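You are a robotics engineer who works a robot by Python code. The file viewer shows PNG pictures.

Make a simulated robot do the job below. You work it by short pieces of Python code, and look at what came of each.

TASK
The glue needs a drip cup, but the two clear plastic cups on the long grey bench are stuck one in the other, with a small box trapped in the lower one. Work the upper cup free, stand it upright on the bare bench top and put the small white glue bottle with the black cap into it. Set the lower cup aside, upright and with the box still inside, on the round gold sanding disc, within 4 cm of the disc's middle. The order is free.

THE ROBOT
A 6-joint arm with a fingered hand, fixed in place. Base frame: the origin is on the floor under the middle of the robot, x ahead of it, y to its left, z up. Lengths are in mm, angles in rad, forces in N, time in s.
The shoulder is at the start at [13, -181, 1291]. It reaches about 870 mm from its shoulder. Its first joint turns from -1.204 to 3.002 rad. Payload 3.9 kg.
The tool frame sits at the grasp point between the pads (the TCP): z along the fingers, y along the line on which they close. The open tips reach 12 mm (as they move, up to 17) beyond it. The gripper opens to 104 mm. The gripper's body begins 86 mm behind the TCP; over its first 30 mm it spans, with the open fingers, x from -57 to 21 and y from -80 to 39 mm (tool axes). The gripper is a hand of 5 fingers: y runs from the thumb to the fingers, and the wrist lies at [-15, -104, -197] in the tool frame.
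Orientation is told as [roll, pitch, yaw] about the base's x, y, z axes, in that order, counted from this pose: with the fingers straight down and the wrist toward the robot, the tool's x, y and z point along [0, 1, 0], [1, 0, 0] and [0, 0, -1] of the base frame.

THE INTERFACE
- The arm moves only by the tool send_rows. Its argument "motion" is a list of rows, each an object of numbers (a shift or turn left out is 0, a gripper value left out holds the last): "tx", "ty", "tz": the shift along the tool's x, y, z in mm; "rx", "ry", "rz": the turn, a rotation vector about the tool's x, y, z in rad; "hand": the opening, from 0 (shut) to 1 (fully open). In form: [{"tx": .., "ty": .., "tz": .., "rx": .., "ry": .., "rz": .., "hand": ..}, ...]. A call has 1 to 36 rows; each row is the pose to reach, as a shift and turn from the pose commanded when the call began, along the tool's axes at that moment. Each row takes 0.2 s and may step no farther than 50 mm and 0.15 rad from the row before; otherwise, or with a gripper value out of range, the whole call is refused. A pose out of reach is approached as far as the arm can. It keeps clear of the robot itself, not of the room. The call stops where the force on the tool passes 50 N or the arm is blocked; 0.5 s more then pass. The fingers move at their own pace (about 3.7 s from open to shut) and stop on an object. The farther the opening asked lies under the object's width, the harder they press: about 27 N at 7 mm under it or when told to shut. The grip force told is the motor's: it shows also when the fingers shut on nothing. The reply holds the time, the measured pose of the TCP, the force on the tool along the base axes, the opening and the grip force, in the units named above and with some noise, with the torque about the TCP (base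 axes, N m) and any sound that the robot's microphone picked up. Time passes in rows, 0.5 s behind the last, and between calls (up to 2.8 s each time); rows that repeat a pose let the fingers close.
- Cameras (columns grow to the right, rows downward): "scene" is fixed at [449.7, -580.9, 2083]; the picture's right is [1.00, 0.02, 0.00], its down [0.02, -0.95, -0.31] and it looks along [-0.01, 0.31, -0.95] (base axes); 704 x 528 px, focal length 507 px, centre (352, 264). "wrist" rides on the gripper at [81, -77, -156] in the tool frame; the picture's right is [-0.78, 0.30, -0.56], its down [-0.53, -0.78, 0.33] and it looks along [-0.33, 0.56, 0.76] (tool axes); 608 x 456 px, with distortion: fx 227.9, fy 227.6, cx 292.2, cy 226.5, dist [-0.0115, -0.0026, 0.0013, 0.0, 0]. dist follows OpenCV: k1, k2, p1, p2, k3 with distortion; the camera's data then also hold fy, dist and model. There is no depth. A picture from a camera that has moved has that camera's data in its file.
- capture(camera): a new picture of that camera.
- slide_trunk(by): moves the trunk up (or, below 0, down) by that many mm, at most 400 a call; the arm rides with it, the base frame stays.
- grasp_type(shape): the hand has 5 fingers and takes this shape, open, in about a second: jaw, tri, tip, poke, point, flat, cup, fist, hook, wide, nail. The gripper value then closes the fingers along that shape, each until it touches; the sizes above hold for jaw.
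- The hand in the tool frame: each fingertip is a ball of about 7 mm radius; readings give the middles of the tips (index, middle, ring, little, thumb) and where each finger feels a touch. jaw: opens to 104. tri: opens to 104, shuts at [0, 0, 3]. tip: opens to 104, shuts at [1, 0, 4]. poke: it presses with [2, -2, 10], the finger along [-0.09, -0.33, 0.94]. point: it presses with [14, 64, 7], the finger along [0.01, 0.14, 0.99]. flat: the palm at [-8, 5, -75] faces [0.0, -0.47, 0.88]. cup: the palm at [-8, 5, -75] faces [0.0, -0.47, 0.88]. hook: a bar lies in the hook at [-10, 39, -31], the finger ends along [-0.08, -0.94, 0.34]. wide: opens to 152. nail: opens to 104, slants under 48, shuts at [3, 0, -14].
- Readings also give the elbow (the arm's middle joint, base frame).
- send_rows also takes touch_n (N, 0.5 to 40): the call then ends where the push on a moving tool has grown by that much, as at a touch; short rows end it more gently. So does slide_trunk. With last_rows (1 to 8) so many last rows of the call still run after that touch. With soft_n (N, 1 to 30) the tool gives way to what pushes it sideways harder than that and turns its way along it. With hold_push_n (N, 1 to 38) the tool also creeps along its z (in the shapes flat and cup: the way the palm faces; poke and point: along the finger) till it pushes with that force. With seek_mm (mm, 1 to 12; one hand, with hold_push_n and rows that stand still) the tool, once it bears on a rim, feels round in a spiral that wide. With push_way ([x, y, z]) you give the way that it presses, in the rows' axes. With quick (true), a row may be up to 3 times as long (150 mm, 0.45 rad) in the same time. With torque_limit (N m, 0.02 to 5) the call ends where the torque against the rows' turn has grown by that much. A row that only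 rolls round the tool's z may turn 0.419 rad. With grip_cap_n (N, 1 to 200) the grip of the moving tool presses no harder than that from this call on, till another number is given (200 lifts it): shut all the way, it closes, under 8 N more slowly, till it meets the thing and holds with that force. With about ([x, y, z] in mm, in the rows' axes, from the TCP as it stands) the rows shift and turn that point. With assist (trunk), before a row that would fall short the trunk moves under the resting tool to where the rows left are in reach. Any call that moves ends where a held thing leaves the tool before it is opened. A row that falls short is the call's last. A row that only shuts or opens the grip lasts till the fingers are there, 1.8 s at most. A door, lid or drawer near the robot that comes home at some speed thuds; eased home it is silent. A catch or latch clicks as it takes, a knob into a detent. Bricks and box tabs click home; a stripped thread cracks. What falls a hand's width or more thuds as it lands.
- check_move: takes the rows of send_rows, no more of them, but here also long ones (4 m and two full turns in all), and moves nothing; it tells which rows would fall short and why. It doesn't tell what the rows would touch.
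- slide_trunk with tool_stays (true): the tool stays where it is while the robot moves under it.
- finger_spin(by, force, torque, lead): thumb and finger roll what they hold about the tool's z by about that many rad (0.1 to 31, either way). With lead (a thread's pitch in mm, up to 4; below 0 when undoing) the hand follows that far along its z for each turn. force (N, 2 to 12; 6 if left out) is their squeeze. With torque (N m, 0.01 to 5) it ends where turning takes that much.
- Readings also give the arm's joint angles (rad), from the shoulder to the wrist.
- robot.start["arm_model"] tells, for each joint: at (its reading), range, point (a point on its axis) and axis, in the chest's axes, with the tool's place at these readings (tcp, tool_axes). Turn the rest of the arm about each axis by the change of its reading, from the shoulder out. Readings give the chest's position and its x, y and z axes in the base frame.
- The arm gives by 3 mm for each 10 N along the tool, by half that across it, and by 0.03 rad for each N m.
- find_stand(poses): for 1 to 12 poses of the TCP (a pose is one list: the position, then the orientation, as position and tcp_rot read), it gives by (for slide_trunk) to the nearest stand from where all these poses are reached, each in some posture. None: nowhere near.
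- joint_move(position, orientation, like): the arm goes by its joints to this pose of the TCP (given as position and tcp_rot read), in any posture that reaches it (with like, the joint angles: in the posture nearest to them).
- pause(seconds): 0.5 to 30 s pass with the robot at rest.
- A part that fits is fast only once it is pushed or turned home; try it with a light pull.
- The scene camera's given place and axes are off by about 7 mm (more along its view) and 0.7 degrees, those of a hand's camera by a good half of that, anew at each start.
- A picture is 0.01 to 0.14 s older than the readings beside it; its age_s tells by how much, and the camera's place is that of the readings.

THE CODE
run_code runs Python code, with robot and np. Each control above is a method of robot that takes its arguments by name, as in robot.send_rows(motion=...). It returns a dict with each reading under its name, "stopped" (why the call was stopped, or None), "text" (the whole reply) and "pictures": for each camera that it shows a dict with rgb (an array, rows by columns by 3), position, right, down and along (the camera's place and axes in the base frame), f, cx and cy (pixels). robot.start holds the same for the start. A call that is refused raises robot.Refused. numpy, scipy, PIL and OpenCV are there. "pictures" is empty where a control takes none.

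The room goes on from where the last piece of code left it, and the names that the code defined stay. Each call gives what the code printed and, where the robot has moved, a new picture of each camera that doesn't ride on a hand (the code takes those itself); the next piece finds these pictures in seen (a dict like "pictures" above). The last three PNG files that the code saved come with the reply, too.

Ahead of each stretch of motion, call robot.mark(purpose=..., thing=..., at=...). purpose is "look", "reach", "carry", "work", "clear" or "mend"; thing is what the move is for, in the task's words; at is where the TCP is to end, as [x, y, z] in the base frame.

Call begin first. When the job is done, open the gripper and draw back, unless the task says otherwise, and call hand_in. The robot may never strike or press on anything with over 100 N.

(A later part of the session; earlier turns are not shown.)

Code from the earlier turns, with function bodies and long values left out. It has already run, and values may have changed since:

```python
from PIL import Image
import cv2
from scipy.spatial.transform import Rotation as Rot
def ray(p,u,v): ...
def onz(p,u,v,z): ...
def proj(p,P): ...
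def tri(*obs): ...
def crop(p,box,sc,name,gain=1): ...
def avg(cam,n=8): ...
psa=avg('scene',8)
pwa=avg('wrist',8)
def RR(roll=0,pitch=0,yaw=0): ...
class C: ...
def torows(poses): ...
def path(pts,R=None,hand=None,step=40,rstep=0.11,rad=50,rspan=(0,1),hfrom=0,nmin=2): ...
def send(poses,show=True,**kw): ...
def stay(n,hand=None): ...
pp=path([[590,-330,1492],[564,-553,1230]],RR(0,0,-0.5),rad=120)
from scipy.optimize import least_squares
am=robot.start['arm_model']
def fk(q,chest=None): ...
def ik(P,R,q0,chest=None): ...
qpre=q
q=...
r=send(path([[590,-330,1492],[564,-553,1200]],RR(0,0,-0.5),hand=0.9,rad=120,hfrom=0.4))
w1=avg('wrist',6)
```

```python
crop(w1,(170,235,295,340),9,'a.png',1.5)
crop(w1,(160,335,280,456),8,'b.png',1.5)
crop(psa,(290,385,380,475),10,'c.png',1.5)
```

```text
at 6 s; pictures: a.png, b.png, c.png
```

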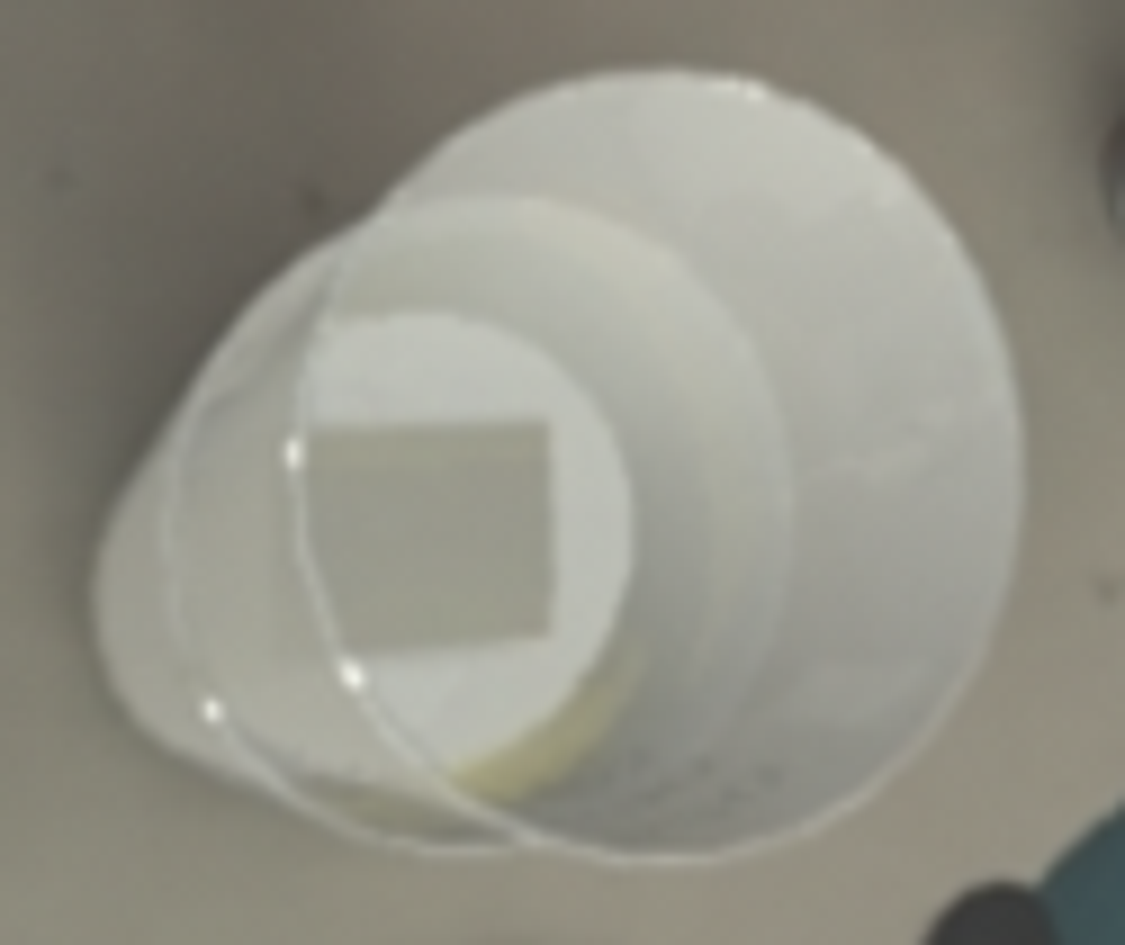

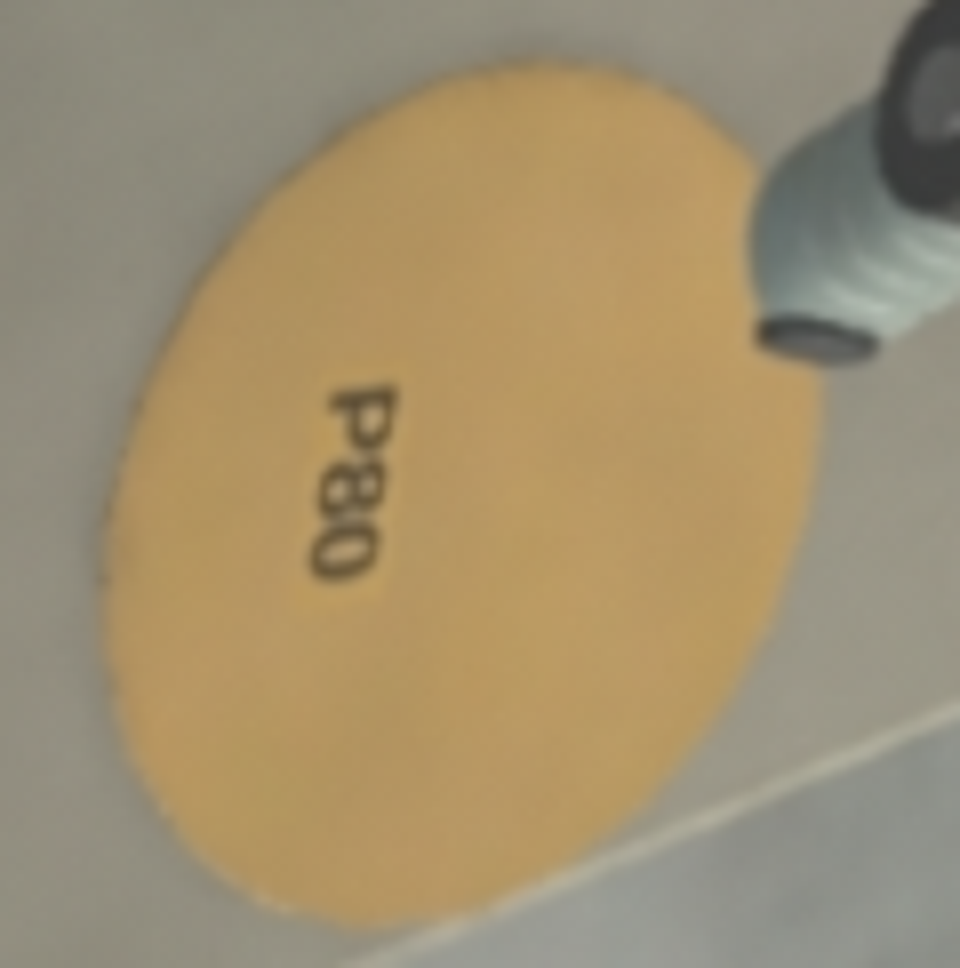

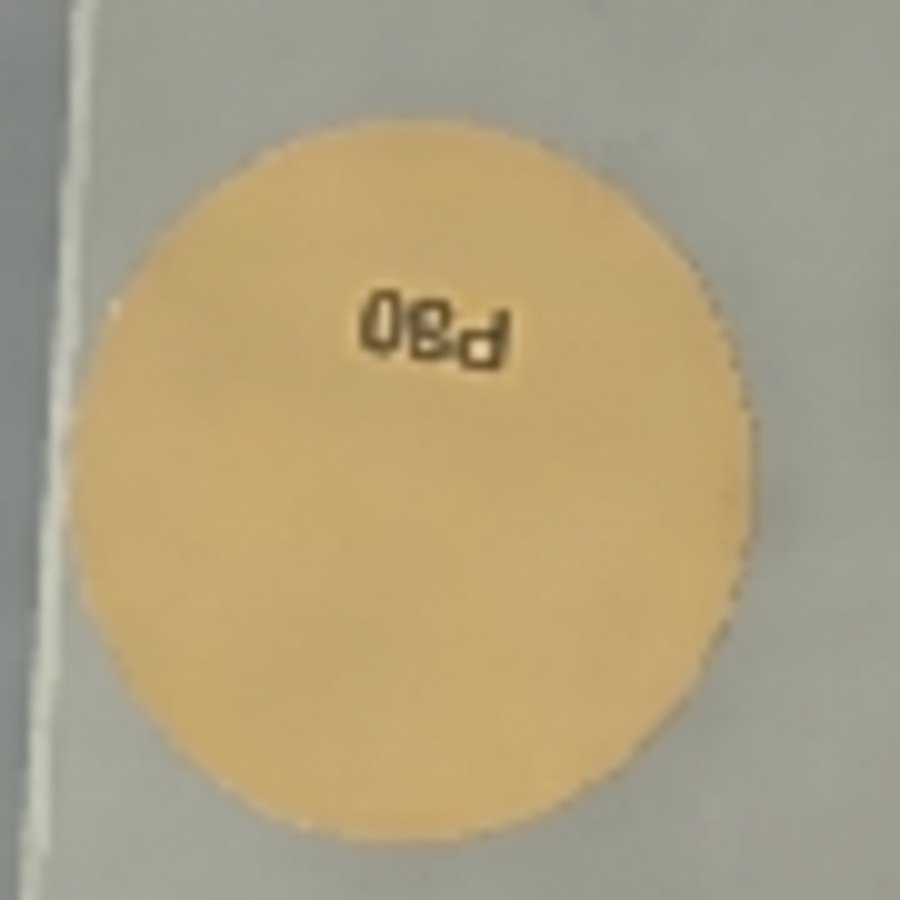

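```python
def cp(x0,y0,sc,L): return [(x0+a/sc,y0+b/sc) for a,b in L]
def corr(p,d):
    A=np.array([p['right'],p['down'],p['along']]).T
    U,_,Vt=np.linalg.svd(A); A=U@Vt
    q=dict(p); q['position']=np.array(p['position'])+A@d[:3]
    A=A@Rot.from_rotvec(d[3:6]).as_matrix(); q['right'],q['down'],q['along']=A.T
    return q
circ_obs=[
('ur',w1,cp(170,235,9,[(660,66),(860,130),(975,275),(1027,460),(978,680),(860,802),(660,866),(460,803),(345,680),(289,455),(380,208),(500,108)])),
('lr',w1,cp(170,235,9,[(500,196),(670,255),(796,500),(450,858),(300,812),(206,713),(163,530),(215,355),(320,247)])),
('ub',w1,cp(170,235,9,[(420,312),(550,360),(635,520),(590,670),(460,765)])),
('lb',w1,cp(170,235,9,[(91,600),(110,690),(165,750),(112,515)])),
('disc',w1,cp(160,335,8,[(545,62),(690,105),(340,137),(195,295),(104,590),(165,820),(370,930),(660,795),(790,575),(822,420)])),
('disc',psa,cp(290,385,10,[(420,117),(757,480),(410,843),(68,470),(175,745),(690,258)])),
('ur',psa,cp(370,380,12,[(497,106),(828,450),(497,798),(165,450),(703,195),(255,680)])),
('ub',psa,cp(370,380,12,[(420,228),(650,470),(420,706),(195,470)])),
('lr',psa,cp(370,380,12,[(142,460),(210,663),(748,460),(155,352)])),
('ur',pwa,cp(285,350,14,[(830,260),(1008,570),(820,870),(630,550),(690,798),(945,345)])),
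('lr',pwa,cp(285,350,14,[(570,208),(540,770),(392,430),(405,615),(440,705)])),
('lb',pwa,cp(285,350,14,[(107,400),(145,530),(160,240)])),
('disc',pwa,cp(230,330,6,[(420,464),(515,620),(274,670),(320,530)])),
]
pt_obs=[('p80',w1,(160+351/8,335+486/8)),('p80',psa,(290+43.2,385+33.0)),('p80',pwa,(230+357/6,330+620/6)),
('blue',psa,(527,78)),('blue',pwa,(281.5,201)),('cab',psa,(423,203)),('cab',pwa,(251,339)),
('redcap',psa,(531,374.8)),('redcap',w1,(213,62)),('corner',psa,(305,274.5)),('corner',pwa,(169,441))]
circ0=dict(ur=[563,-555,1102,51],lr=[563,-555,1030,51],ub=[563,-555,980,38],lb=[563,-555,905,38],disc=[405,-588,905,75])
pt0=dict(p80=[410,-557,905],blue=[703,-68,1438],cab=[572,-185,1237],redcap=[770,-480,1150],corner=[330,-226,905])
def extra(c,pt):
    return [(c['ur'][3]-c['lr'][3])/.3,(c['lb'][2]-c['disc'][2]+1)/.5,(pt['p80'][2]-c['disc'][2])/.3,(pt['corner'][2]-c['disc'][2])/3,
            (c['lb'][0]-c['lr'][0])/.3,(c['lb'][1]-c['lr'][1])/.3,(c['ub'][0]-c['ur'][0])/.5,(c['ub'][1]-c['ur'][1])/.5]
def BA():
    cn=list(circ0);pn=list(pt0)
    x0=np.r_[np.zeros(12),np.concatenate([circ0[k] for k in cn]),np.concatenate([pt0[k] for k in pn])]
    def un(x):
        c={k:x[12+4*i:16+4*i] for i,k in enumerate(cn)};o=12+4*len(cn)
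        return c,{k:x[o+3*i:o+3*i+3] for i,k in enumerate(pn)}
    def f(x):
        c,pt=un(x);r=[]
        r+=list(x[:3]/[5,5,8])+list(x[3:6]/.009)+list(x[6:9]/3)+list(x[9:12]/.005)
        cc=lambda p:corr(p,x[6:12] if 'dist' in p else x[:6])
        for k,p,L in circ_obs:
            q=cc(p)
            for u,v in L:
                P=onz(q,u,v,c[k][2]); d=P[:2]-c[k][:2]; Q=np.r_[c[k][:2]+d/np.linalg.norm(d)*c[k][3],c[k][2]]
                r.append(np.sign(np.linalg.norm(d)-c[k][3])*np.linalg.norm(proj(q,Q)[0]-[u,v])/.6)
        for k,p,uv in pt_obs: r+=list((proj(cc(p),pt[k])[0]-uv)/(.5 if k=='p80' else 1.))
        return np.array(r+extra(c,pt))
    s=least_squares(f,x0,x_scale='jac'); c,pt=un(s.x); sd=np.sqrt(np.diag(np.linalg.inv(s.jac.T@s.jac))); cs,ps_=un(sd)
    print('rms',np.sqrt(np.mean(s.fun**2)),'scene',s.x[:6].round(4),'wrist',s.x[6:12].round(4))
    for k in c: print(k,c[k].round(1),cs[k].round(1))
    for k in pt: print(k,pt[k].round(1))
    return s.x[:6],s.x[6:12],c,pt
np.set_printoptions(suppress=True)
ds,dw,cc,pts=BA()
```

```text
rms 0.41511464738035164 scene [1.6658 0.6224 7.0347 0.0001 0.0015 0.0006] wrist [-0.3721 -0.2488 -1.4979 -0.0024 -0.0037  0.0041]
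ur [ 561.6 -555.4 1102.6   50.3] [2.7 2.6 3.7 0.4]
lr [ 561.  -555.1 1028.3   50.3] [2.7 2.7 4.1 0.4]
ub [ 561.5 -555.4  982.    39.1] [2.7 2.6 5.  0.6]
lb [ 561.  -555.1  910.2   40.7] [2.7 2.7 4.5 0.9]
disc [ 407.4 -585.4  911.2   74.9] [2.4 2.4 4.5 0.5]
p80 [ 411.  -555.3  911.2]
blue [ 705.6  -68.5 1434.1]
cab [ 572.6 -184.3 1232.8]
redcap [ 751.7 -485.1 1207. ]
corner [ 334.6 -223.6  907.9]
at 6 s; pictures: none, as the robot has not moved
```

```python
g=np.array([561.6,-555.4,1086])+6*C.R[:,0]+[0.7,0,0]
robot.mark(purpose='reach',thing='upper cup',at=g.round().tolist())
pp=path([g],hand=0.82,step=25)
pp+= [(g,C.R,0.5)]*3
r=send(pp,grip_cap_n=10)
w2=avg('wrist',4)
crop(w2,(100,130,400,400),4,'a.png',1.4)
```

```text
stopped: None
clock: 8.9
position: [562.0, -550.7, 1091.4]
tcp_rot: [0.001, 0.008, -0.503]
wrist_force: [-0.9, -0.7, 4.6]
mean force: [-1.07, 0.26, 3.68]
ft_torque: [0.1, 0.19, 0.0]
grip_width: 99.3
grip_force: 10.2
shape: wide
fingertips: [[6.7, 63.0, 0.0], [-10.8, 53.7, 4.8], [-27.0, 53.2, 0.4], [-43.1, 51.3, -16.3], [0.0, -62.7, -1.0]]
touch: [[6.3, 51.5, -23.5], [-9.3, 48.8, 3.1], -, -, [1.6, -42.5, -23.3]]
joint angles: [0.831, 0.658, 0.0, 1.297, 0.346, -1.546, 0.25]
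elbow: [222.0, -381.7, 1131.9]
joints allow a turn about the tool's z of: [1.396, -1.047]
trunk travel left (down, up): [-394.0, 64.0]
chest position: [-25.9, -3.9, 1290.5]
chest axes: [[0.9999, 0.0, -0.0125], [0.0, 1.0, 0.0032], [0.0125, -0.0032, 0.9999]]
at 9 s; pictures: scene, a.png
```

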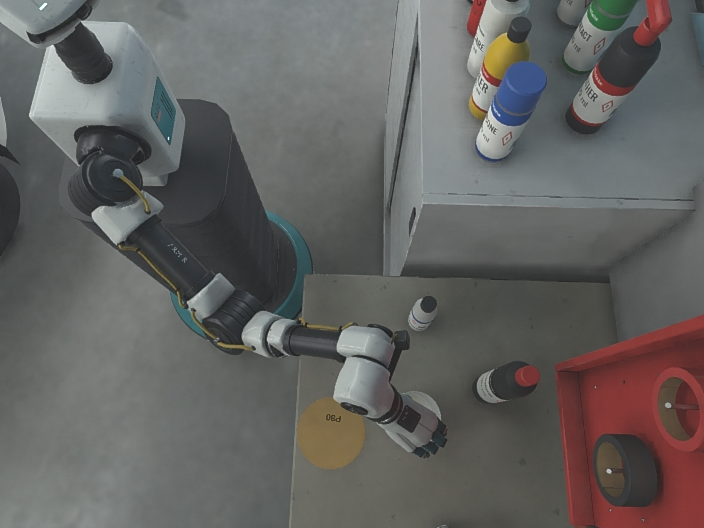

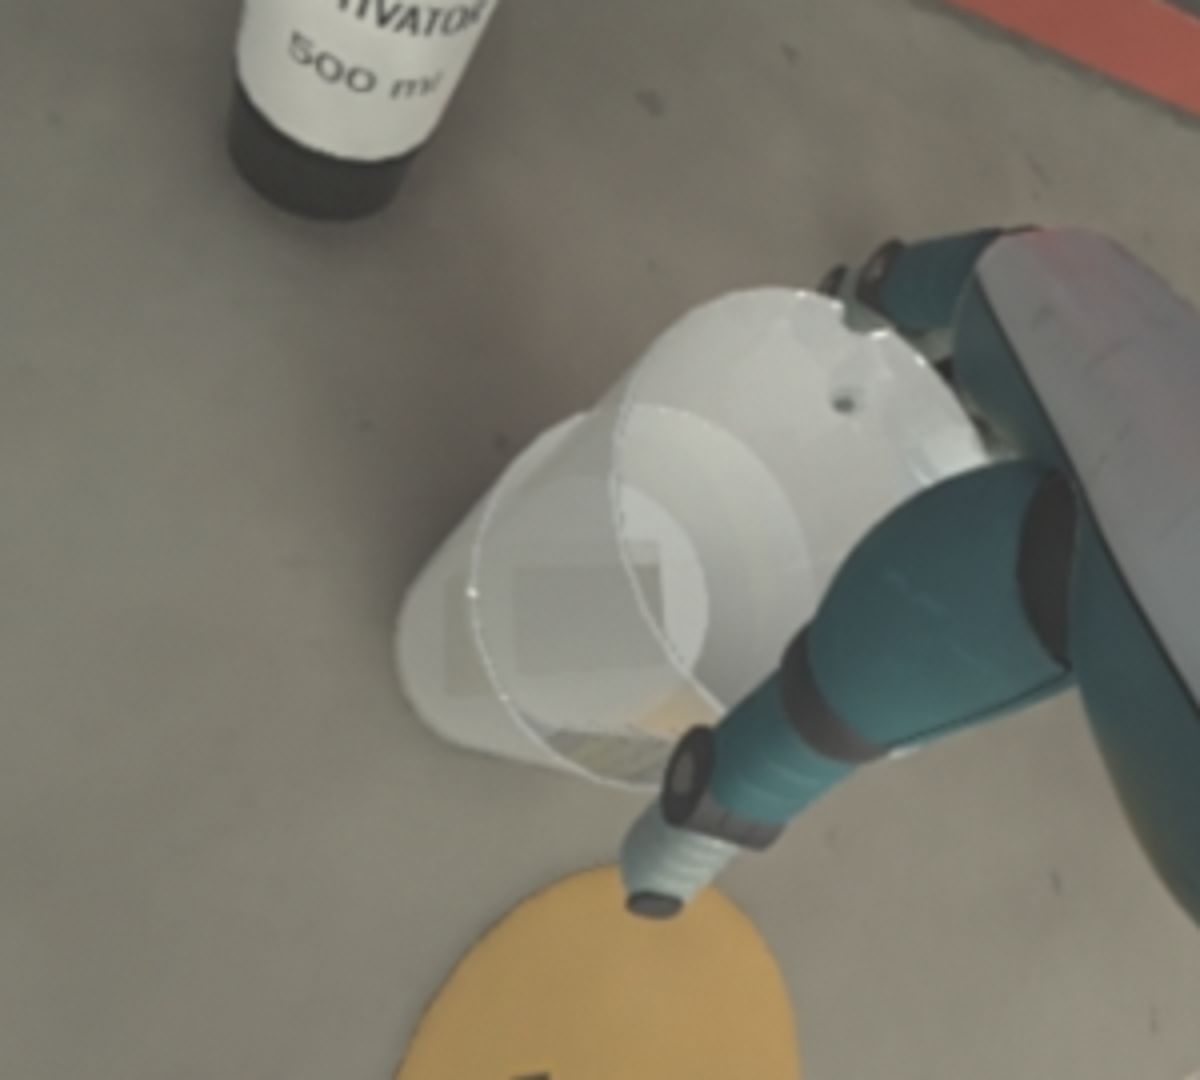

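```python
def overlay(p,circs,box,sc,name,gain=1.4,ptsl=()):
    q=corr(p,dw if 'dist' in p else ds)
    a=np.clip(p['rgb'].astype(float)*gain,0,255).astype(np.uint8)
    im=Image.fromarray(a).crop(box); im=np.array(im.resize((im.width*sc,im.height*sc),Image.BICUBIC))
    t=np.linspace(0,2*np.pi,48)
    for c in circs:
        P=np.c_[c[0]+c[3]*np.cos(t),c[1]+c[3]*np.sin(t),c[2]+0*t]
        for u,v in proj(q,P): cv2.circle(im,(int((u-box[0])*sc),int((v-box[1])*sc)),2,(255,0,0),-1)
    for P in ptsl:
        u,v=proj(q,P)[0]; cv2.circle(im,(int((u-box[0])*sc),int((v-box[1])*sc)),4,(0,255,0),-1)
    Image.fromarray(im).save(name)
def t2b(r,v): return np.array(r['position'])+RR(*r['tcp_rot'])@np.array(v,float)
print(r['touch'])
T=[t2b(r,v) for v in r['fingertips']]+[t2b(r,v) for v in ([6.3,51.5,-23.5],[-9.3,48.8,3.1],[1.6,-42.5,-23.3])]
print(np.round(T,1))
overlay(w2,cc.values(),(100,130,400,456),4,'a.png',ptsl=T)
crop(w2,(190,180,360,340),7,'b.png',1.4)
```

```text
[[6.3, 51.5, -23.5], [-9.3, 48.8, 3.1], None, None, [1.6, -42.5, -23.3]]
[[ 620.4 -575.2 1090.9]
 [ 603.8 -586.  1086.2]
 [ 595.6 -600.  1090.5]
 [ 586.3 -613.3 1107.2]
 [ 507.1 -520.5 1092.9]
 [ 610.3 -570.1 1114.5]
 [ 600.3 -582.4 1087.9]
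 [ 525.7 -528.9 1115. ]]
at 9 s; pictures: a.png, b.png
```

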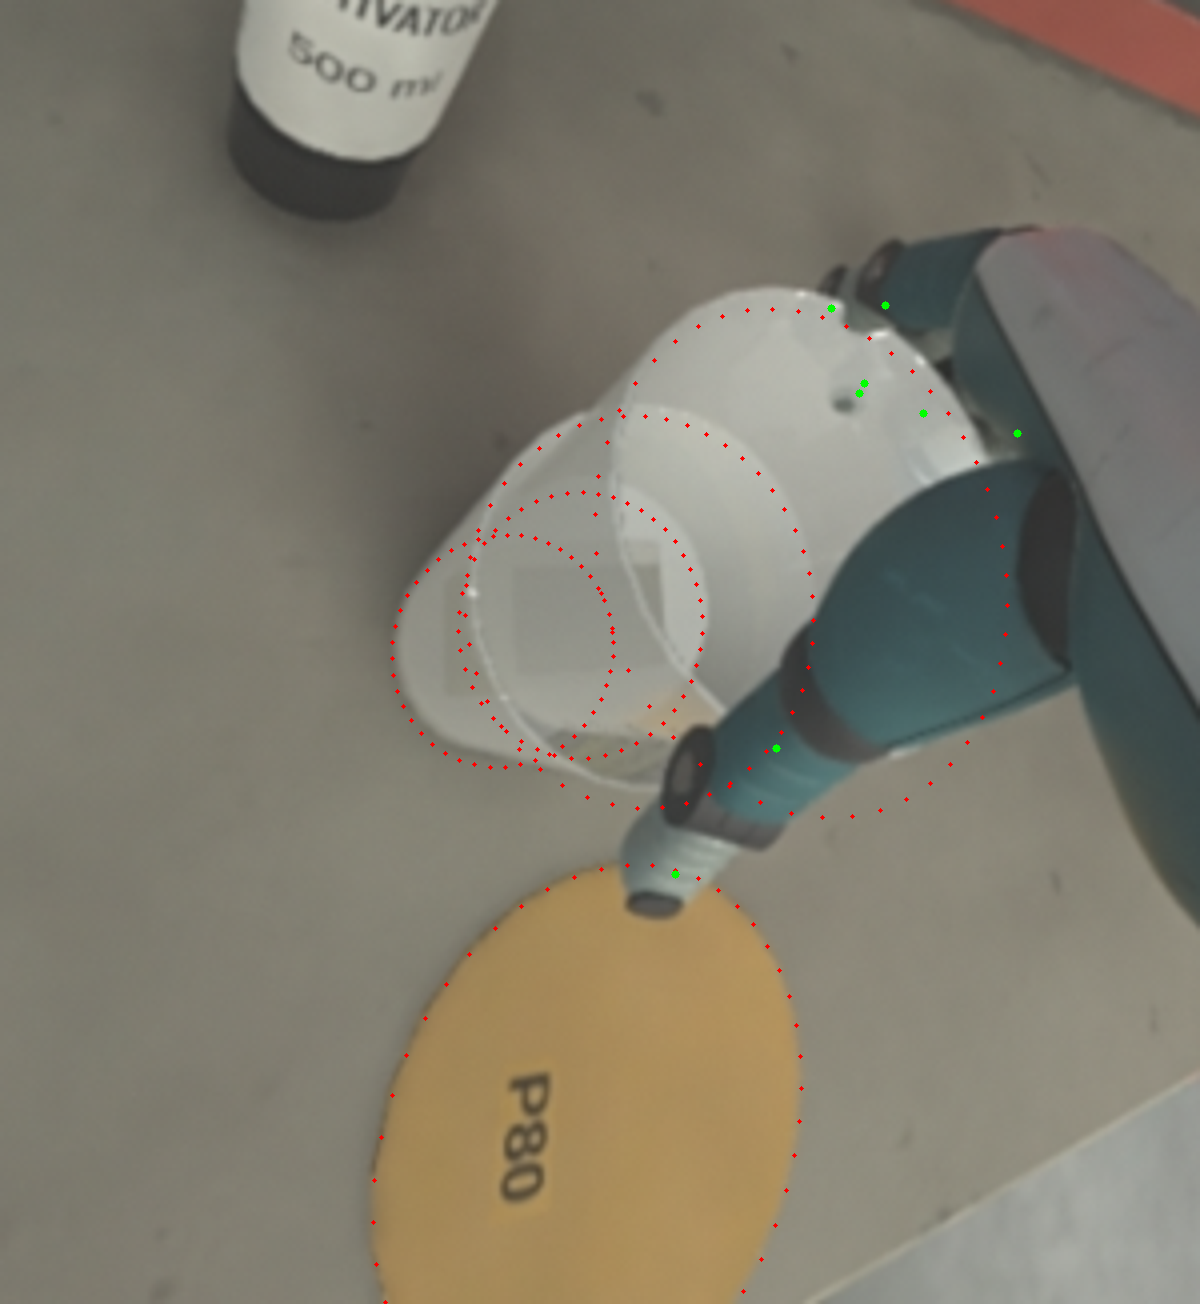

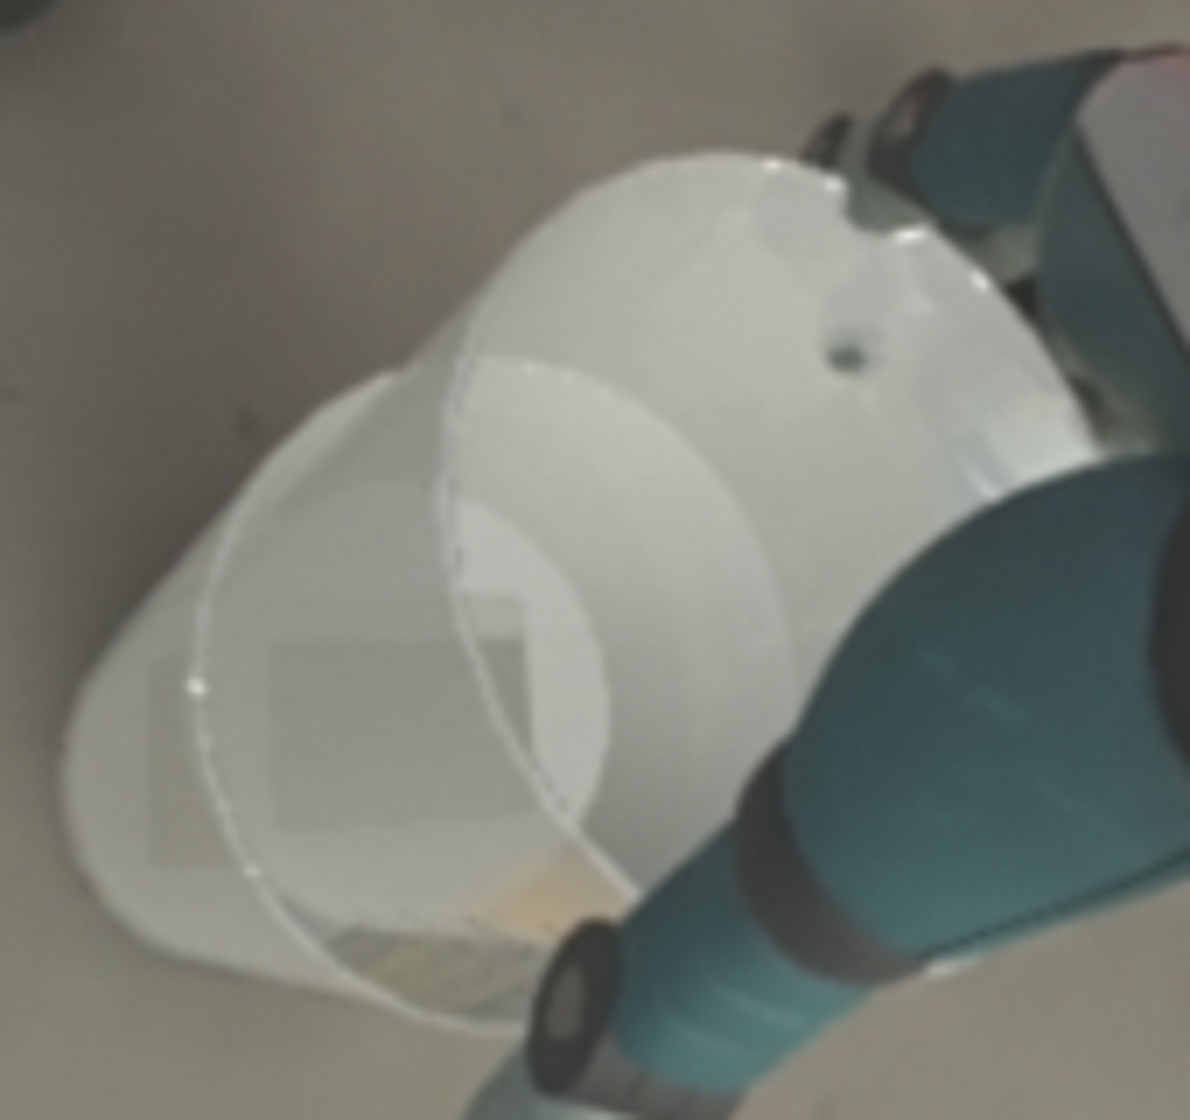

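```python
ur2=cp(190,180,7,[(720,151),(590,187),(500,270),(452,380),(435,490),(455,620),(505,740),(570,832),(628,897),(940,974),(1098,445),(1050,345),(985,275),(835,178)])
lr2=cp(190,180,7,[(395,371),(280,445),(215,560),(192,688),(245,875),(340,975),(500,1031),(530,362),(690,460),(770,590),(793,680)])
lb2=cp(190,180,7,[(61,770),(85,870),(150,942)])
ub2=cp(190,180,7,[(470,500),(560,575),(608,700),(585,810),(380,485)])
def fitc(p,L,z):
    q=corr(p,dw if 'dist' in p else ds); P=np.array([onz(q,u,v,z)[:2] for u,v in L])
    s=least_squares(lambda x:np.linalg.norm(P-x[:2],axis=1)-x[2],np.r_[P.mean(0),40]); return s.x.round(1),s.fun.round(1)
for z in (1103,1110,1115,1120):
    print(z,'ur w2',*fitc(w2,ur2,z)); print('   w1',fitc(w1,circ_obs[0][2],z)[0],'scene',fitc(psa,circ_obs[6][2],z)[0],'w0',fitc(pwa,circ_obs[9][2],z)[0])
for z in (1028,1035,1042,1048):
    print(z,'lr w2',*fitc(w2,lr2,z)); print('   w1',fitc(w1,circ_obs[1][2],z)[0])
print(tri((corr(w2,dw),100+527/4,130+1140/4),(corr(w1,dw),160+351/8,335+486/8)))
```

```text
1103 ur w2 [ 568.8 -558.    49.3] [-0.4  0.   0.6  0.6  0.9  0.3 -0.3 -0.8 -0.5 -0.   0.7  1.1 -0.6 -1.5]
   w1 [ 561.6 -555.2   50.2] scene [ 561.  -555.1   50.6] w0 [ 561.1 -555.3   50.4]
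1110 ur w2 [ 567.1 -552.3   46.9] [-0.4  0.   0.5  0.6  0.8  0.3 -0.3 -0.8 -0.5 -0.   0.6  1.1 -0.6 -1.4]
   w1 [ 560.8 -552.2   48.9] scene [ 560.2 -555.3   50.3] w0 [ 560.7 -548.2   49.8]
1115 ur w2 [ 565.9 -548.2   45.2] [-0.4  0.   0.5  0.5  0.8  0.3 -0.3 -0.8 -0.4 -0.   0.6  1.  -0.6 -1.4]
   w1 [ 560.2 -550.    47.9] scene [ 559.6 -555.4   50. ] w0 [ 560.4 -543.1   49.3]
1120 ur w2 [ 564.7 -544.2   43.4] [-0.4  0.   0.5  0.5  0.8  0.3 -0.3 -0.7 -0.4 -0.   0.6  1.  -0.5 -1.3]
   w1 [ 559.7 -547.8   46.9] scene [ 559.  -555.6   49.7] w0 [ 560.  -538.1   48.9]
1028 lr w2 [ 564.8 -555.7   49.8] [ 0.2  0.2 -0.4  0.   0.1 -0.2  0.   0.4 -0.9 -0.3  0.7]
   w1 [ 561.  -555.1   50.3]
1035 lr w2 [ 563.8 -552.    48.2] [ 0.2  0.2 -0.4  0.   0.1 -0.2  0.   0.4 -0.8 -0.3  0.7]
   w1 [ 560.4 -552.8   49.2]
1042 lr w2 [ 562.8 -548.3   46.6] [ 0.2  0.2 -0.3  0.   0.1 -0.2  0.   0.4 -0.8 -0.3  0.7]
   w1 [ 559.8 -550.4   48.1]
1048 lr w2 [ 562.  -545.2   45.2] [ 0.2  0.2 -0.3  0.   0.1 -0.2  0.   0.4 -0.8 -0.2  0.6]
   w1 [ 559.3 -548.4   47.2]
(array([ 411.40020213, -555.04361197,  912.70341561]), [0.2064147441258832, 0.20641474412591773])
at 9 s; pictures: none, as the robot has not moved
```

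```python
tgt=C.p+[-3,0,28]
robot.mark(purpose='work',thing='upper cup',at=[562,-550,1165])
r=send(path([tgt],step=6))
w3=avg('wrist',4)
overlay(w3,[[564.8,-555.7,1028,49.8],[564.8,-555.7,910,40]],(100,130,400,400),4,'a.png')
```

```text
stopped: None
clock: 10.7
position: [559.2, -550.3, 1116.1]
tcp_rot: [0.003, 0.002, -0.504]
wrist_force: [0.3, -0.5, 0.2]
ft_torque: [-0.01, 0.03, -0.01]
grip_width: 98.6
grip_force: 9.7
shape: wide
fingertips: [[7.1, 64.5, -0.3], [-10.8, 53.7, 4.8], [-27.0, 53.2, 0.4], [-43.1, 51.3, -16.3], [0.0, -62.7, -1.0]]
touch: [[7.0, 49.7, -22.3], [-10.7, 47.7, 4.1], -, -, [2.5, -44.2, -22.9]]
joint angles: [0.869, 0.667, 0.0, 1.325, 0.347, -1.602, 0.246]
elbow: [226.6, -385.1, 1143.9]
joints allow a turn about the tool's z of: [1.396, -1.047]
trunk travel left (down, up): [-394.0, 64.0]
chest position: [-24.5, -4.9, 1289.5]
chest axes: [[0.9999, 0.0, -0.0132], [0.0, 1.0, 0.0038], [0.0132, -0.0038, 0.9999]]
at 11 s; pictures: scene, a.png
```

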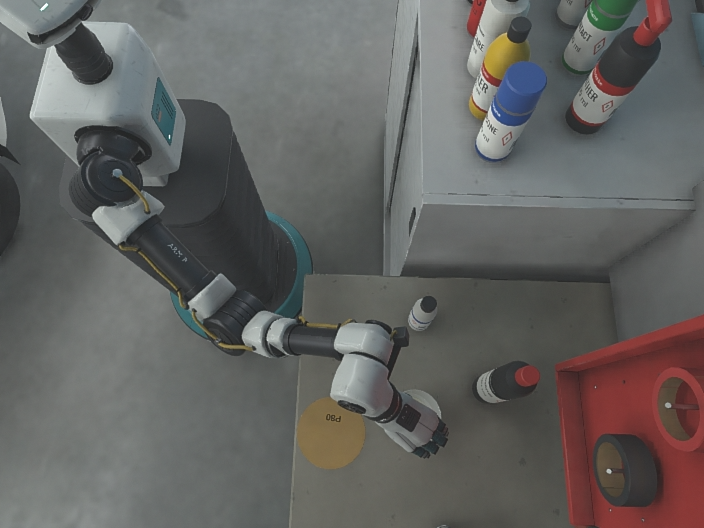

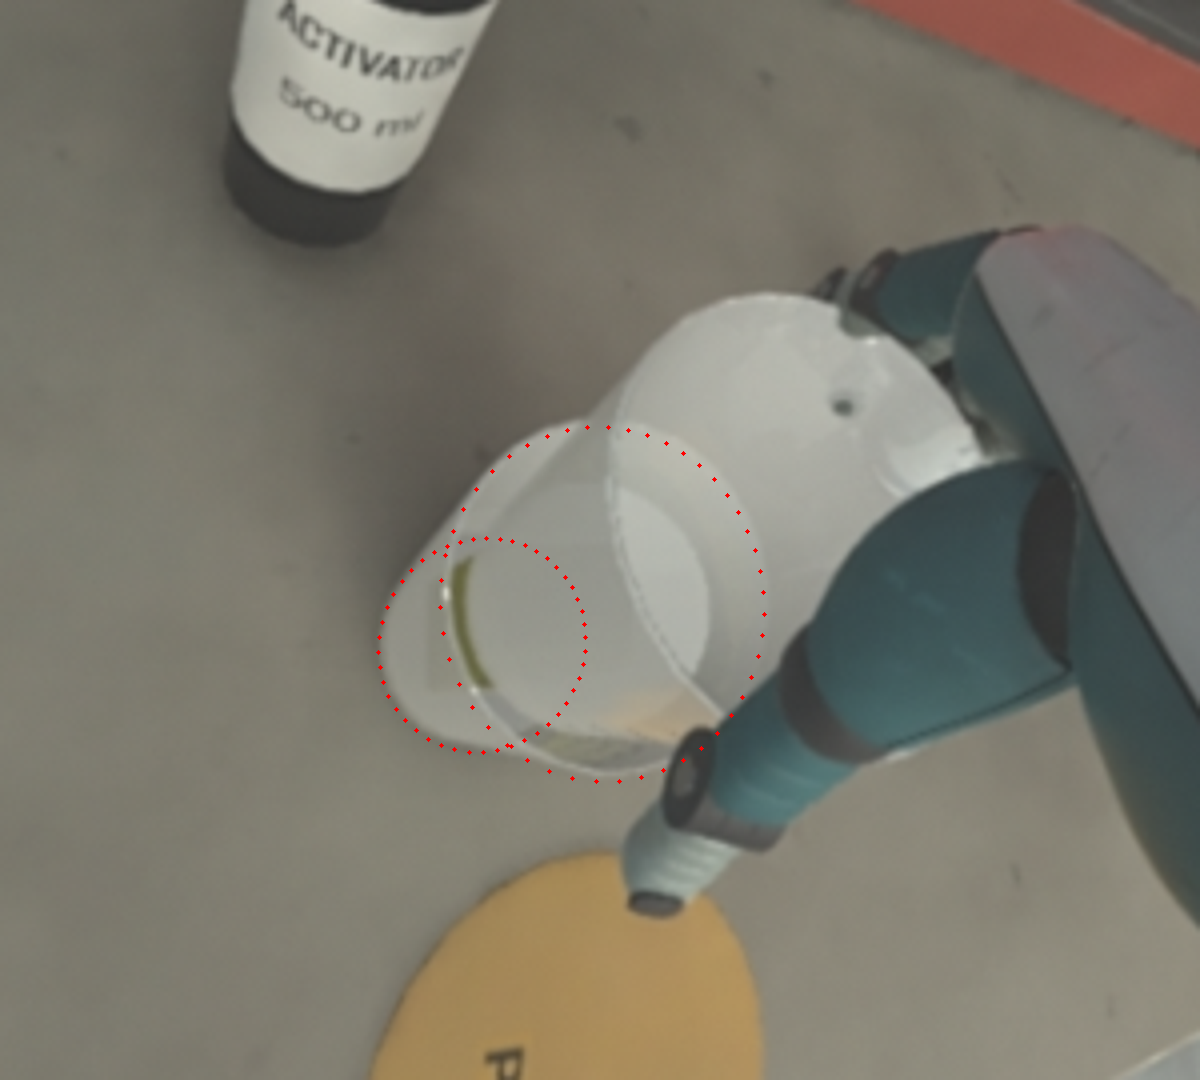

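```python
U=np.array([478,-388])
pp=path([[C.p[0],C.p[1],1175],[U[0],U[1],1165],[U[0],U[1],1028]],rad=[25,45],step=24)
print(len(pp),robot.check_move(motion=torows(pp+[(np.r_[U,1005],C.R,None)]))['text'])
ck=robot.check_move(motion=torows(pp+[(np.r_[U,1005],C.R,None)]))['text']
if ck.startswith('every'):
    robot.mark(purpose='carry',thing='upper cup',at=[478,-388,1017])
    r=send(pp)
    w4=avg('wrist',3)
    if r['stopped'] is None and r['grip_width']>90 and r['wrist_force'][2]<2.5:
        r=send([(np.r_[U,1028-3*i],C.R,None) for i in range(1,8)],touch_n=2.0)
    w5=avg('wrist',4)
    crop(w5,(0,0,608,456),2,'a.png',1.4)
```

```text
20 would fall short: row 11, 12, 13 (row 11: joint 5 at its end (1 is at the shoulder); short by 13.0 mm and 0.0 rad; another posture of the arm reaches the last pose; with assist the robot looks for a place from which the rows are in reach)
fingertips at the last pose, as now bent (base frame): [[537.0, -413.0, 1007.0], [518.0, -424.0, 1003.0], [510.0, -437.0, 1007.0], [501.0, -451.0, 1023.0], [421.0, -358.0, 1008.0]]
at 11 s; pictures: scene
```

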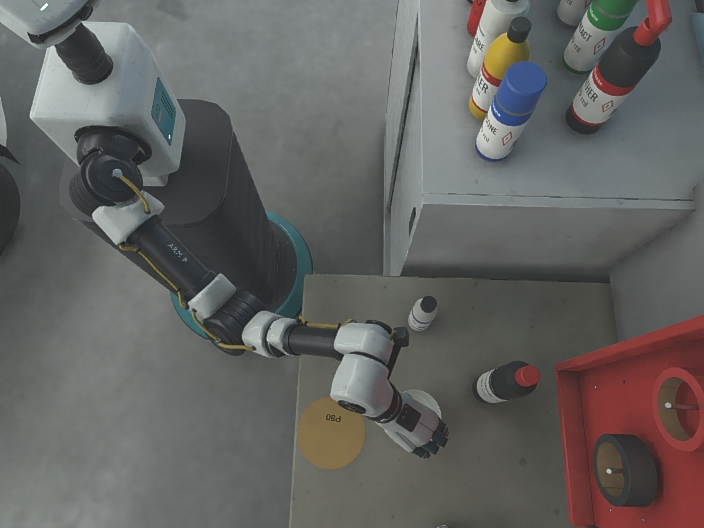

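```python
qn=np.array(C.last['joint angles'])
for P in ([478,-388],[500,-400],[520,-410],[602,-332]):
    for yaw in (-.5,-.2,0,.2):
        o=[]
        for z in (1160,1010):
            q,e=ik(np.r_[P,z],RR(0,0,yaw),qn); o.append((q.round(2),round(e,1),fk(q)[2][3].round()))
        print(P,yaw,*o[0][:2],'|',*o[1])
print('glue',onz(corr(psa,ds),280+556/4,260+240/4,912),[onz(corr(psa,ds),280+597/4,260+174/4,z).round() for z in (1020,1040,1060,1080)])
crop(psa,(395,285,455,345),14,'a.png',1.4)
crop(w1,(0,220,90,320),9,'b.png',1.4)
```

```text
[478, -388] -0.5 [ 0.7   0.5  -0.    2.01  0.24 -2.1   0.48] 0.0 | [ 0.31  0.49 -0.    1.98  0.18 -1.71  0.57] 0.0 [ 129. -337. 1022.]
[478, -388] -0.2 [ 0.64  0.71 -0.    2.05  0.64 -1.96  0.44] 0.0 | [ 0.25  0.66 -0.    2.01  0.49 -1.56  0.43] 0.0 [ 104. -386. 1046.]
[478, -388] 0 [ 0.6   0.83  0.    2.04  0.87 -1.83  0.35] 0.0 | [ 0.22  0.77 -0.    2.    0.69 -1.46  0.3 ] 0.0 [  92. -413. 1067.]
[478, -388] 0.2 [ 0.6   0.92  0.    2.    1.06 -1.74  0.2 ] 0.0 | [ 0.22  0.85  0.    1.96  0.88 -1.38  0.12] 0.0 [  88. -431. 1086.]
[500, -400] -0.5 [ 0.75  0.49 -0.    1.9   0.21 -2.04  0.44] 0.0 | [ 0.38  0.48  0.    1.88  0.17 -1.67  0.53] 0.0 [ 147. -333. 1029.]
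[500, -400] -0.2 [ 0.7   0.65  0.    1.94  0.57 -1.94  0.35] 0.0 | [ 0.33  0.62  0.    1.9   0.47 -1.55  0.36] 0.0 [ 126. -375. 1047.]
[500, -400] 0 [ 0.68  0.75 -0.    1.92  0.79 -1.85  0.25] 0.0 | [ 0.32  0.71  0.    1.89  0.67 -1.48  0.21] 0.0 [ 117. -398. 1062.]
[500, -400] 0.2 [ 0.69  0.82  0.    1.88  0.97 -1.79  0.1 ] 0.0 | [ 0.32  0.78 -0.    1.85  0.85 -1.43  0.02] 0.0 [ 114. -414. 1077.]
[520, -410] -0.5 [ 0.8   0.47 -0.    1.8   0.19 -1.99  0.4 ] 0.0 | [ 0.44  0.46 -0.    1.78  0.16 -1.63  0.49] 0.0 [ 165. -329. 1036.]
[520, -410] -0.2 [ 0.76  0.61  0.    1.83  0.52 -1.91  0.27] 0.0 | [ 0.41  0.59 -0.    1.8   0.45 -1.54  0.29] 0.0 [ 147. -366. 1050.]
[520, -410] 0 [ 0.75  0.69 -0.    1.81  0.72 -1.85  0.16] 0.0 | [ 0.4   0.66  0.    1.79  0.64 -1.48  0.13] 0.0 [ 139. -386. 1062.]
[520, -410] 0.2 [ 0.76  0.74  0.    1.77  0.89 -1.81  0.01] 0.0 | [ 0.41  0.72  0.    1.74  0.82 -1.46 -0.06] 0.0 [ 138. -400. 1075.]
[602, -332] -0.5 [ 0.98  0.14 -0.    1.47 -0.17 -1.84  0.31] 0.0 | [ 0.69  0.14  0.    1.46 -0.16 -1.55  0.4 ] 0.0 [ 242. -227. 1055.]
[602, -332] -0.2 [ 0.97  0.22  0.    1.52  0.1  -1.84  0.12] 0.0 | [ 0.67  0.22  0.    1.51  0.1  -1.53  0.15] 0.0 [ 235. -254. 1055.]
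[602, -332] 0 [ 0.97  0.28  0.    1.53  0.28 -1.84 -0.01] 0.0 | [ 0.67  0.28 -0.    1.51  0.28 -1.53 -0.02] 0.0 [ 233. -272. 1059.]
[602, -332] 0.2 [ 0.99  0.33 -0.    1.5   0.45 -1.84 -0.15] 0.0 | [ 0.69  0.33 -0.    1.48  0.45 -1.54 -0.19] 0.0 [ 234. -288. 1067.]
glue [ 603.76252964 -332.94343739  912.        ] [array([ 612., -320., 1020.]), array([ 609., -324., 1040.]), array([ 606., -329., 1060.]), array([ 603., -334., 1080.])]
at 11 s; pictures: a.png, b.png
```

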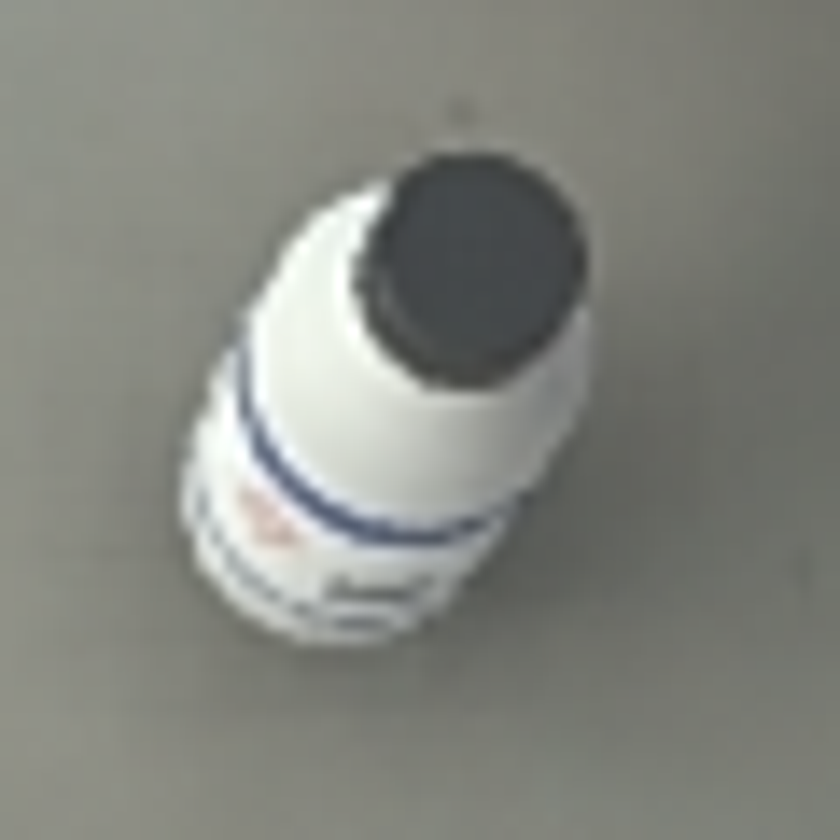

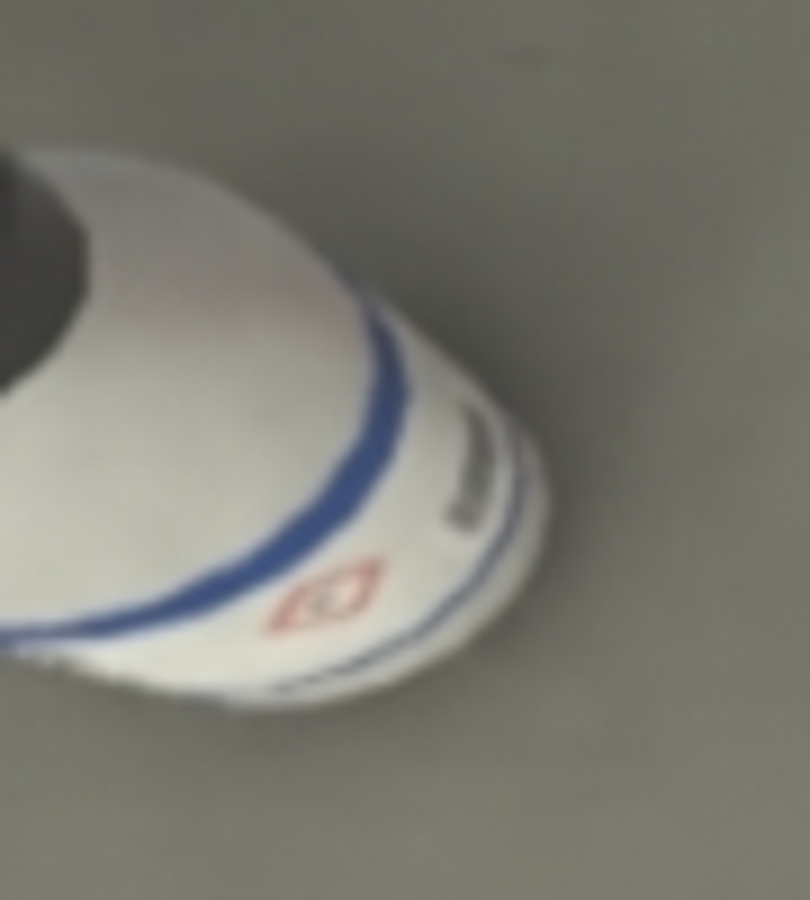

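```python
U=np.array([490,-398]); Ru=RR(0,0,-0.25)
pp=path([[C.p[0],C.p[1],1178],[U[0],U[1],1148],[U[0],U[1],1028]],Ru,rad=[25,45],step=24,rspan=(0.1,0.65))
ck=robot.check_move(motion=torows(pp+[(np.r_[U,1005],Ru,None),(np.r_[U+[5,-5],1205],RR(0,0,0.1),None)]))['text']; print(len(pp),ck)
if ck.startswith('every'):
    robot.mark(purpose='carry',thing='upper cup',at=[490,-398,1017])
    r=send(pp)
    w4=avg('wrist',3)
    if r['stopped'] is None and r['grip_width']>90 and r['wrist_force'][2]<2.5:
        r=send([(np.r_[U,1028-2.5*i],C.R,None) for i in range(1,10)],touch_n=2.0)
    w5=avg('wrist',4)
    crop(w5,(0,0,608,456),2,'a.png',1.4)
```

```text
18 every row is in reach
fingertips at the last pose, as now bent (base frame): [[557.0, -389.0, 1207.0], [548.0, -408.0, 1203.0], [549.0, -424.0, 1207.0], [549.0, -440.0, 1223.0], [431.0, -409.0, 1208.0]]
stopped: None
clock: 15.4
position: [487.3, -399.2, 1030.5]
tcp_rot: [0.001, 0.0, -0.253]
wrist_force: [-0.4, 0.3, -1.0]
ft_torque: [-0.01, -0.01, -0.01]
grip_width: 102.5
grip_force: 10.1
shape: wide
fingertips: [[6.2, 57.1, 2.9], [-11.6, 49.9, 4.8], [-27.2, 46.8, 0.1], [-42.5, 47.0, -14.8], [-1.1, -60.6, 0.7]]
touch: [[6.1, 47.3, -22.8], [-9.4, 44.8, 4.1], [-25.3, 40.0, -1.4], -, [0.9, -46.5, -24.6]]
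joint angles: [0.337, 0.646, 0.0, 1.984, 0.461, -1.639, 0.438]
elbow: [125.4, -380.9, 1048.5]
joints allow a turn about the tool's z of: [1.222, -1.571]
trunk travel left (down, up): [-394.0, 64.0]
chest position: [-25.8, -4.1, 1290.3]
chest axes: [[0.9999, 0.0, -0.0126], [0.0, 1.0, 0.0034], [0.0126, -0.0034, 0.9999]]
stopped: stopped in row 7: the force on the tool changed by as much as was asked; the commanded pose now lies on the row's line, as far along as the tool got
clock: 17.4
position: [488.3, -398.3, 1017.2]
tcp_rot: [0.001, 0.0, -0.253]
wrist_force: [0.1, 0.1, 0.0]
ft_torque: [0.04, -0.03, -0.01]
grip_width: 101.4
grip_force: 10.1
shape: wide
fingertips: [[6.2, 57.1, 2.9], [-11.6, 49.9, 4.8], [-27.0, 45.9, 0.7], [-42.5, 47.0, -14.8], [0.4, -61.5, 0.9]]
touch: [[7.2, 46.8, -23.5], [-8.6, 45.1, 3.6], [-26.3, 39.8, 0.7], -, [0.7, -46.5, -22.9]]
joint angles: [0.314, 0.632, 0.0, 1.974, 0.442, -1.607, 0.433]
elbow: [121.0, -378.6, 1043.9]
joints allow a turn about the tool's z of: [1.222, -1.571]
trunk travel left (down, up): [-394.0, 64.0]
chest position: [-25.8, -4.2, 1290.3]
chest axes: [[0.9999, 0.0, -0.0126], [0.0, 1.0, 0.0034], [0.0126, -0.0034, 0.9999]]
stopped in row 7: the force on the tool changed by as much as was asked; the commanded pose now lies on the row's line, as far along as the tool got
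at 17 s; pictures: scene, a.png
```

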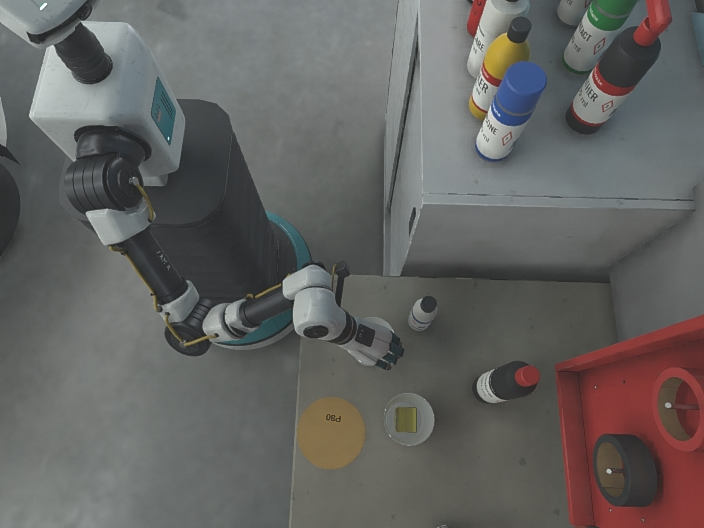

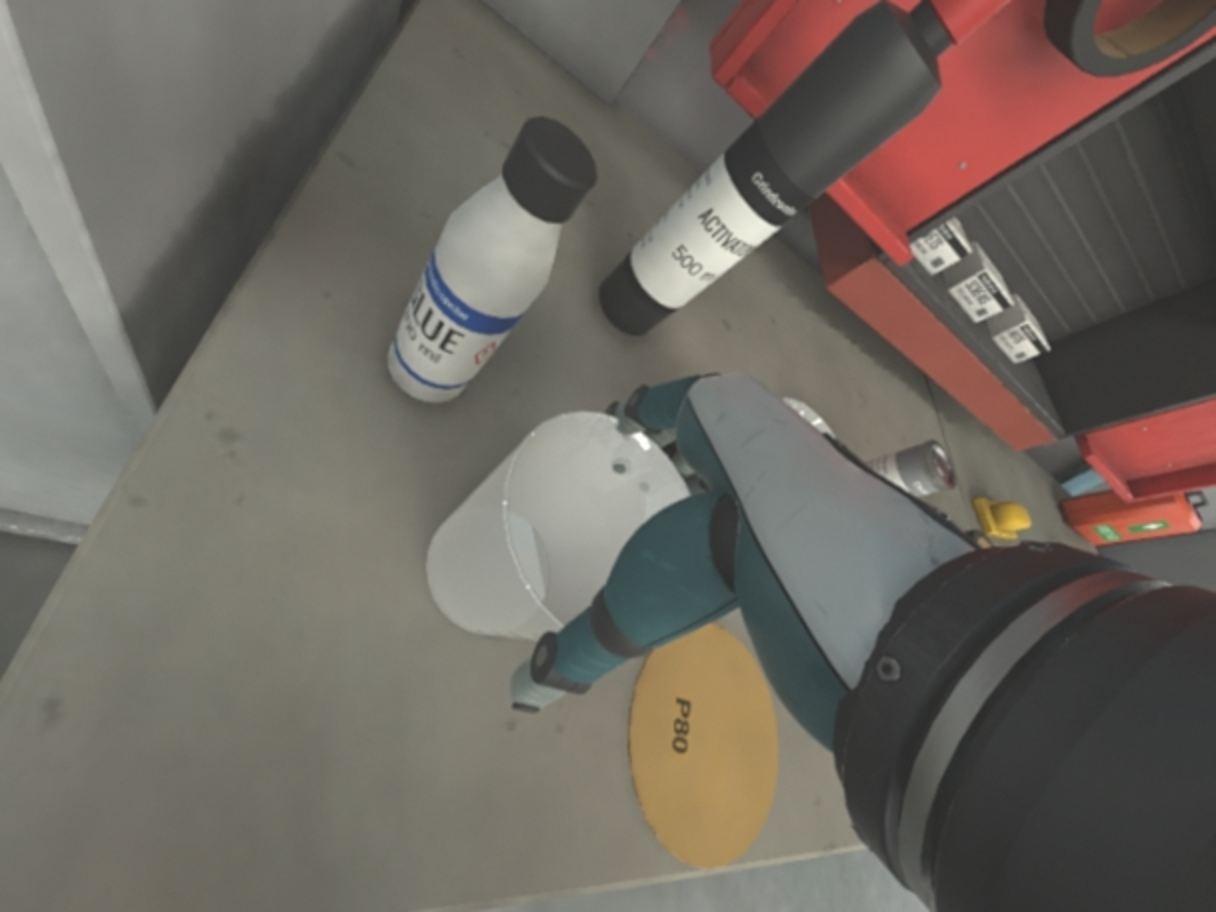

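```python
s5=avg('scene',6)
crop(w5,(205,195,355,335),8,'a.png',1.4)
crop(w5,(180,45,320,215),7,'b.png',1.6)
crop(s5,(375,385,445,455),14,'c.png',1.4)
```

```text
at 17 s; pictures: a.png, b.png, c.png
```

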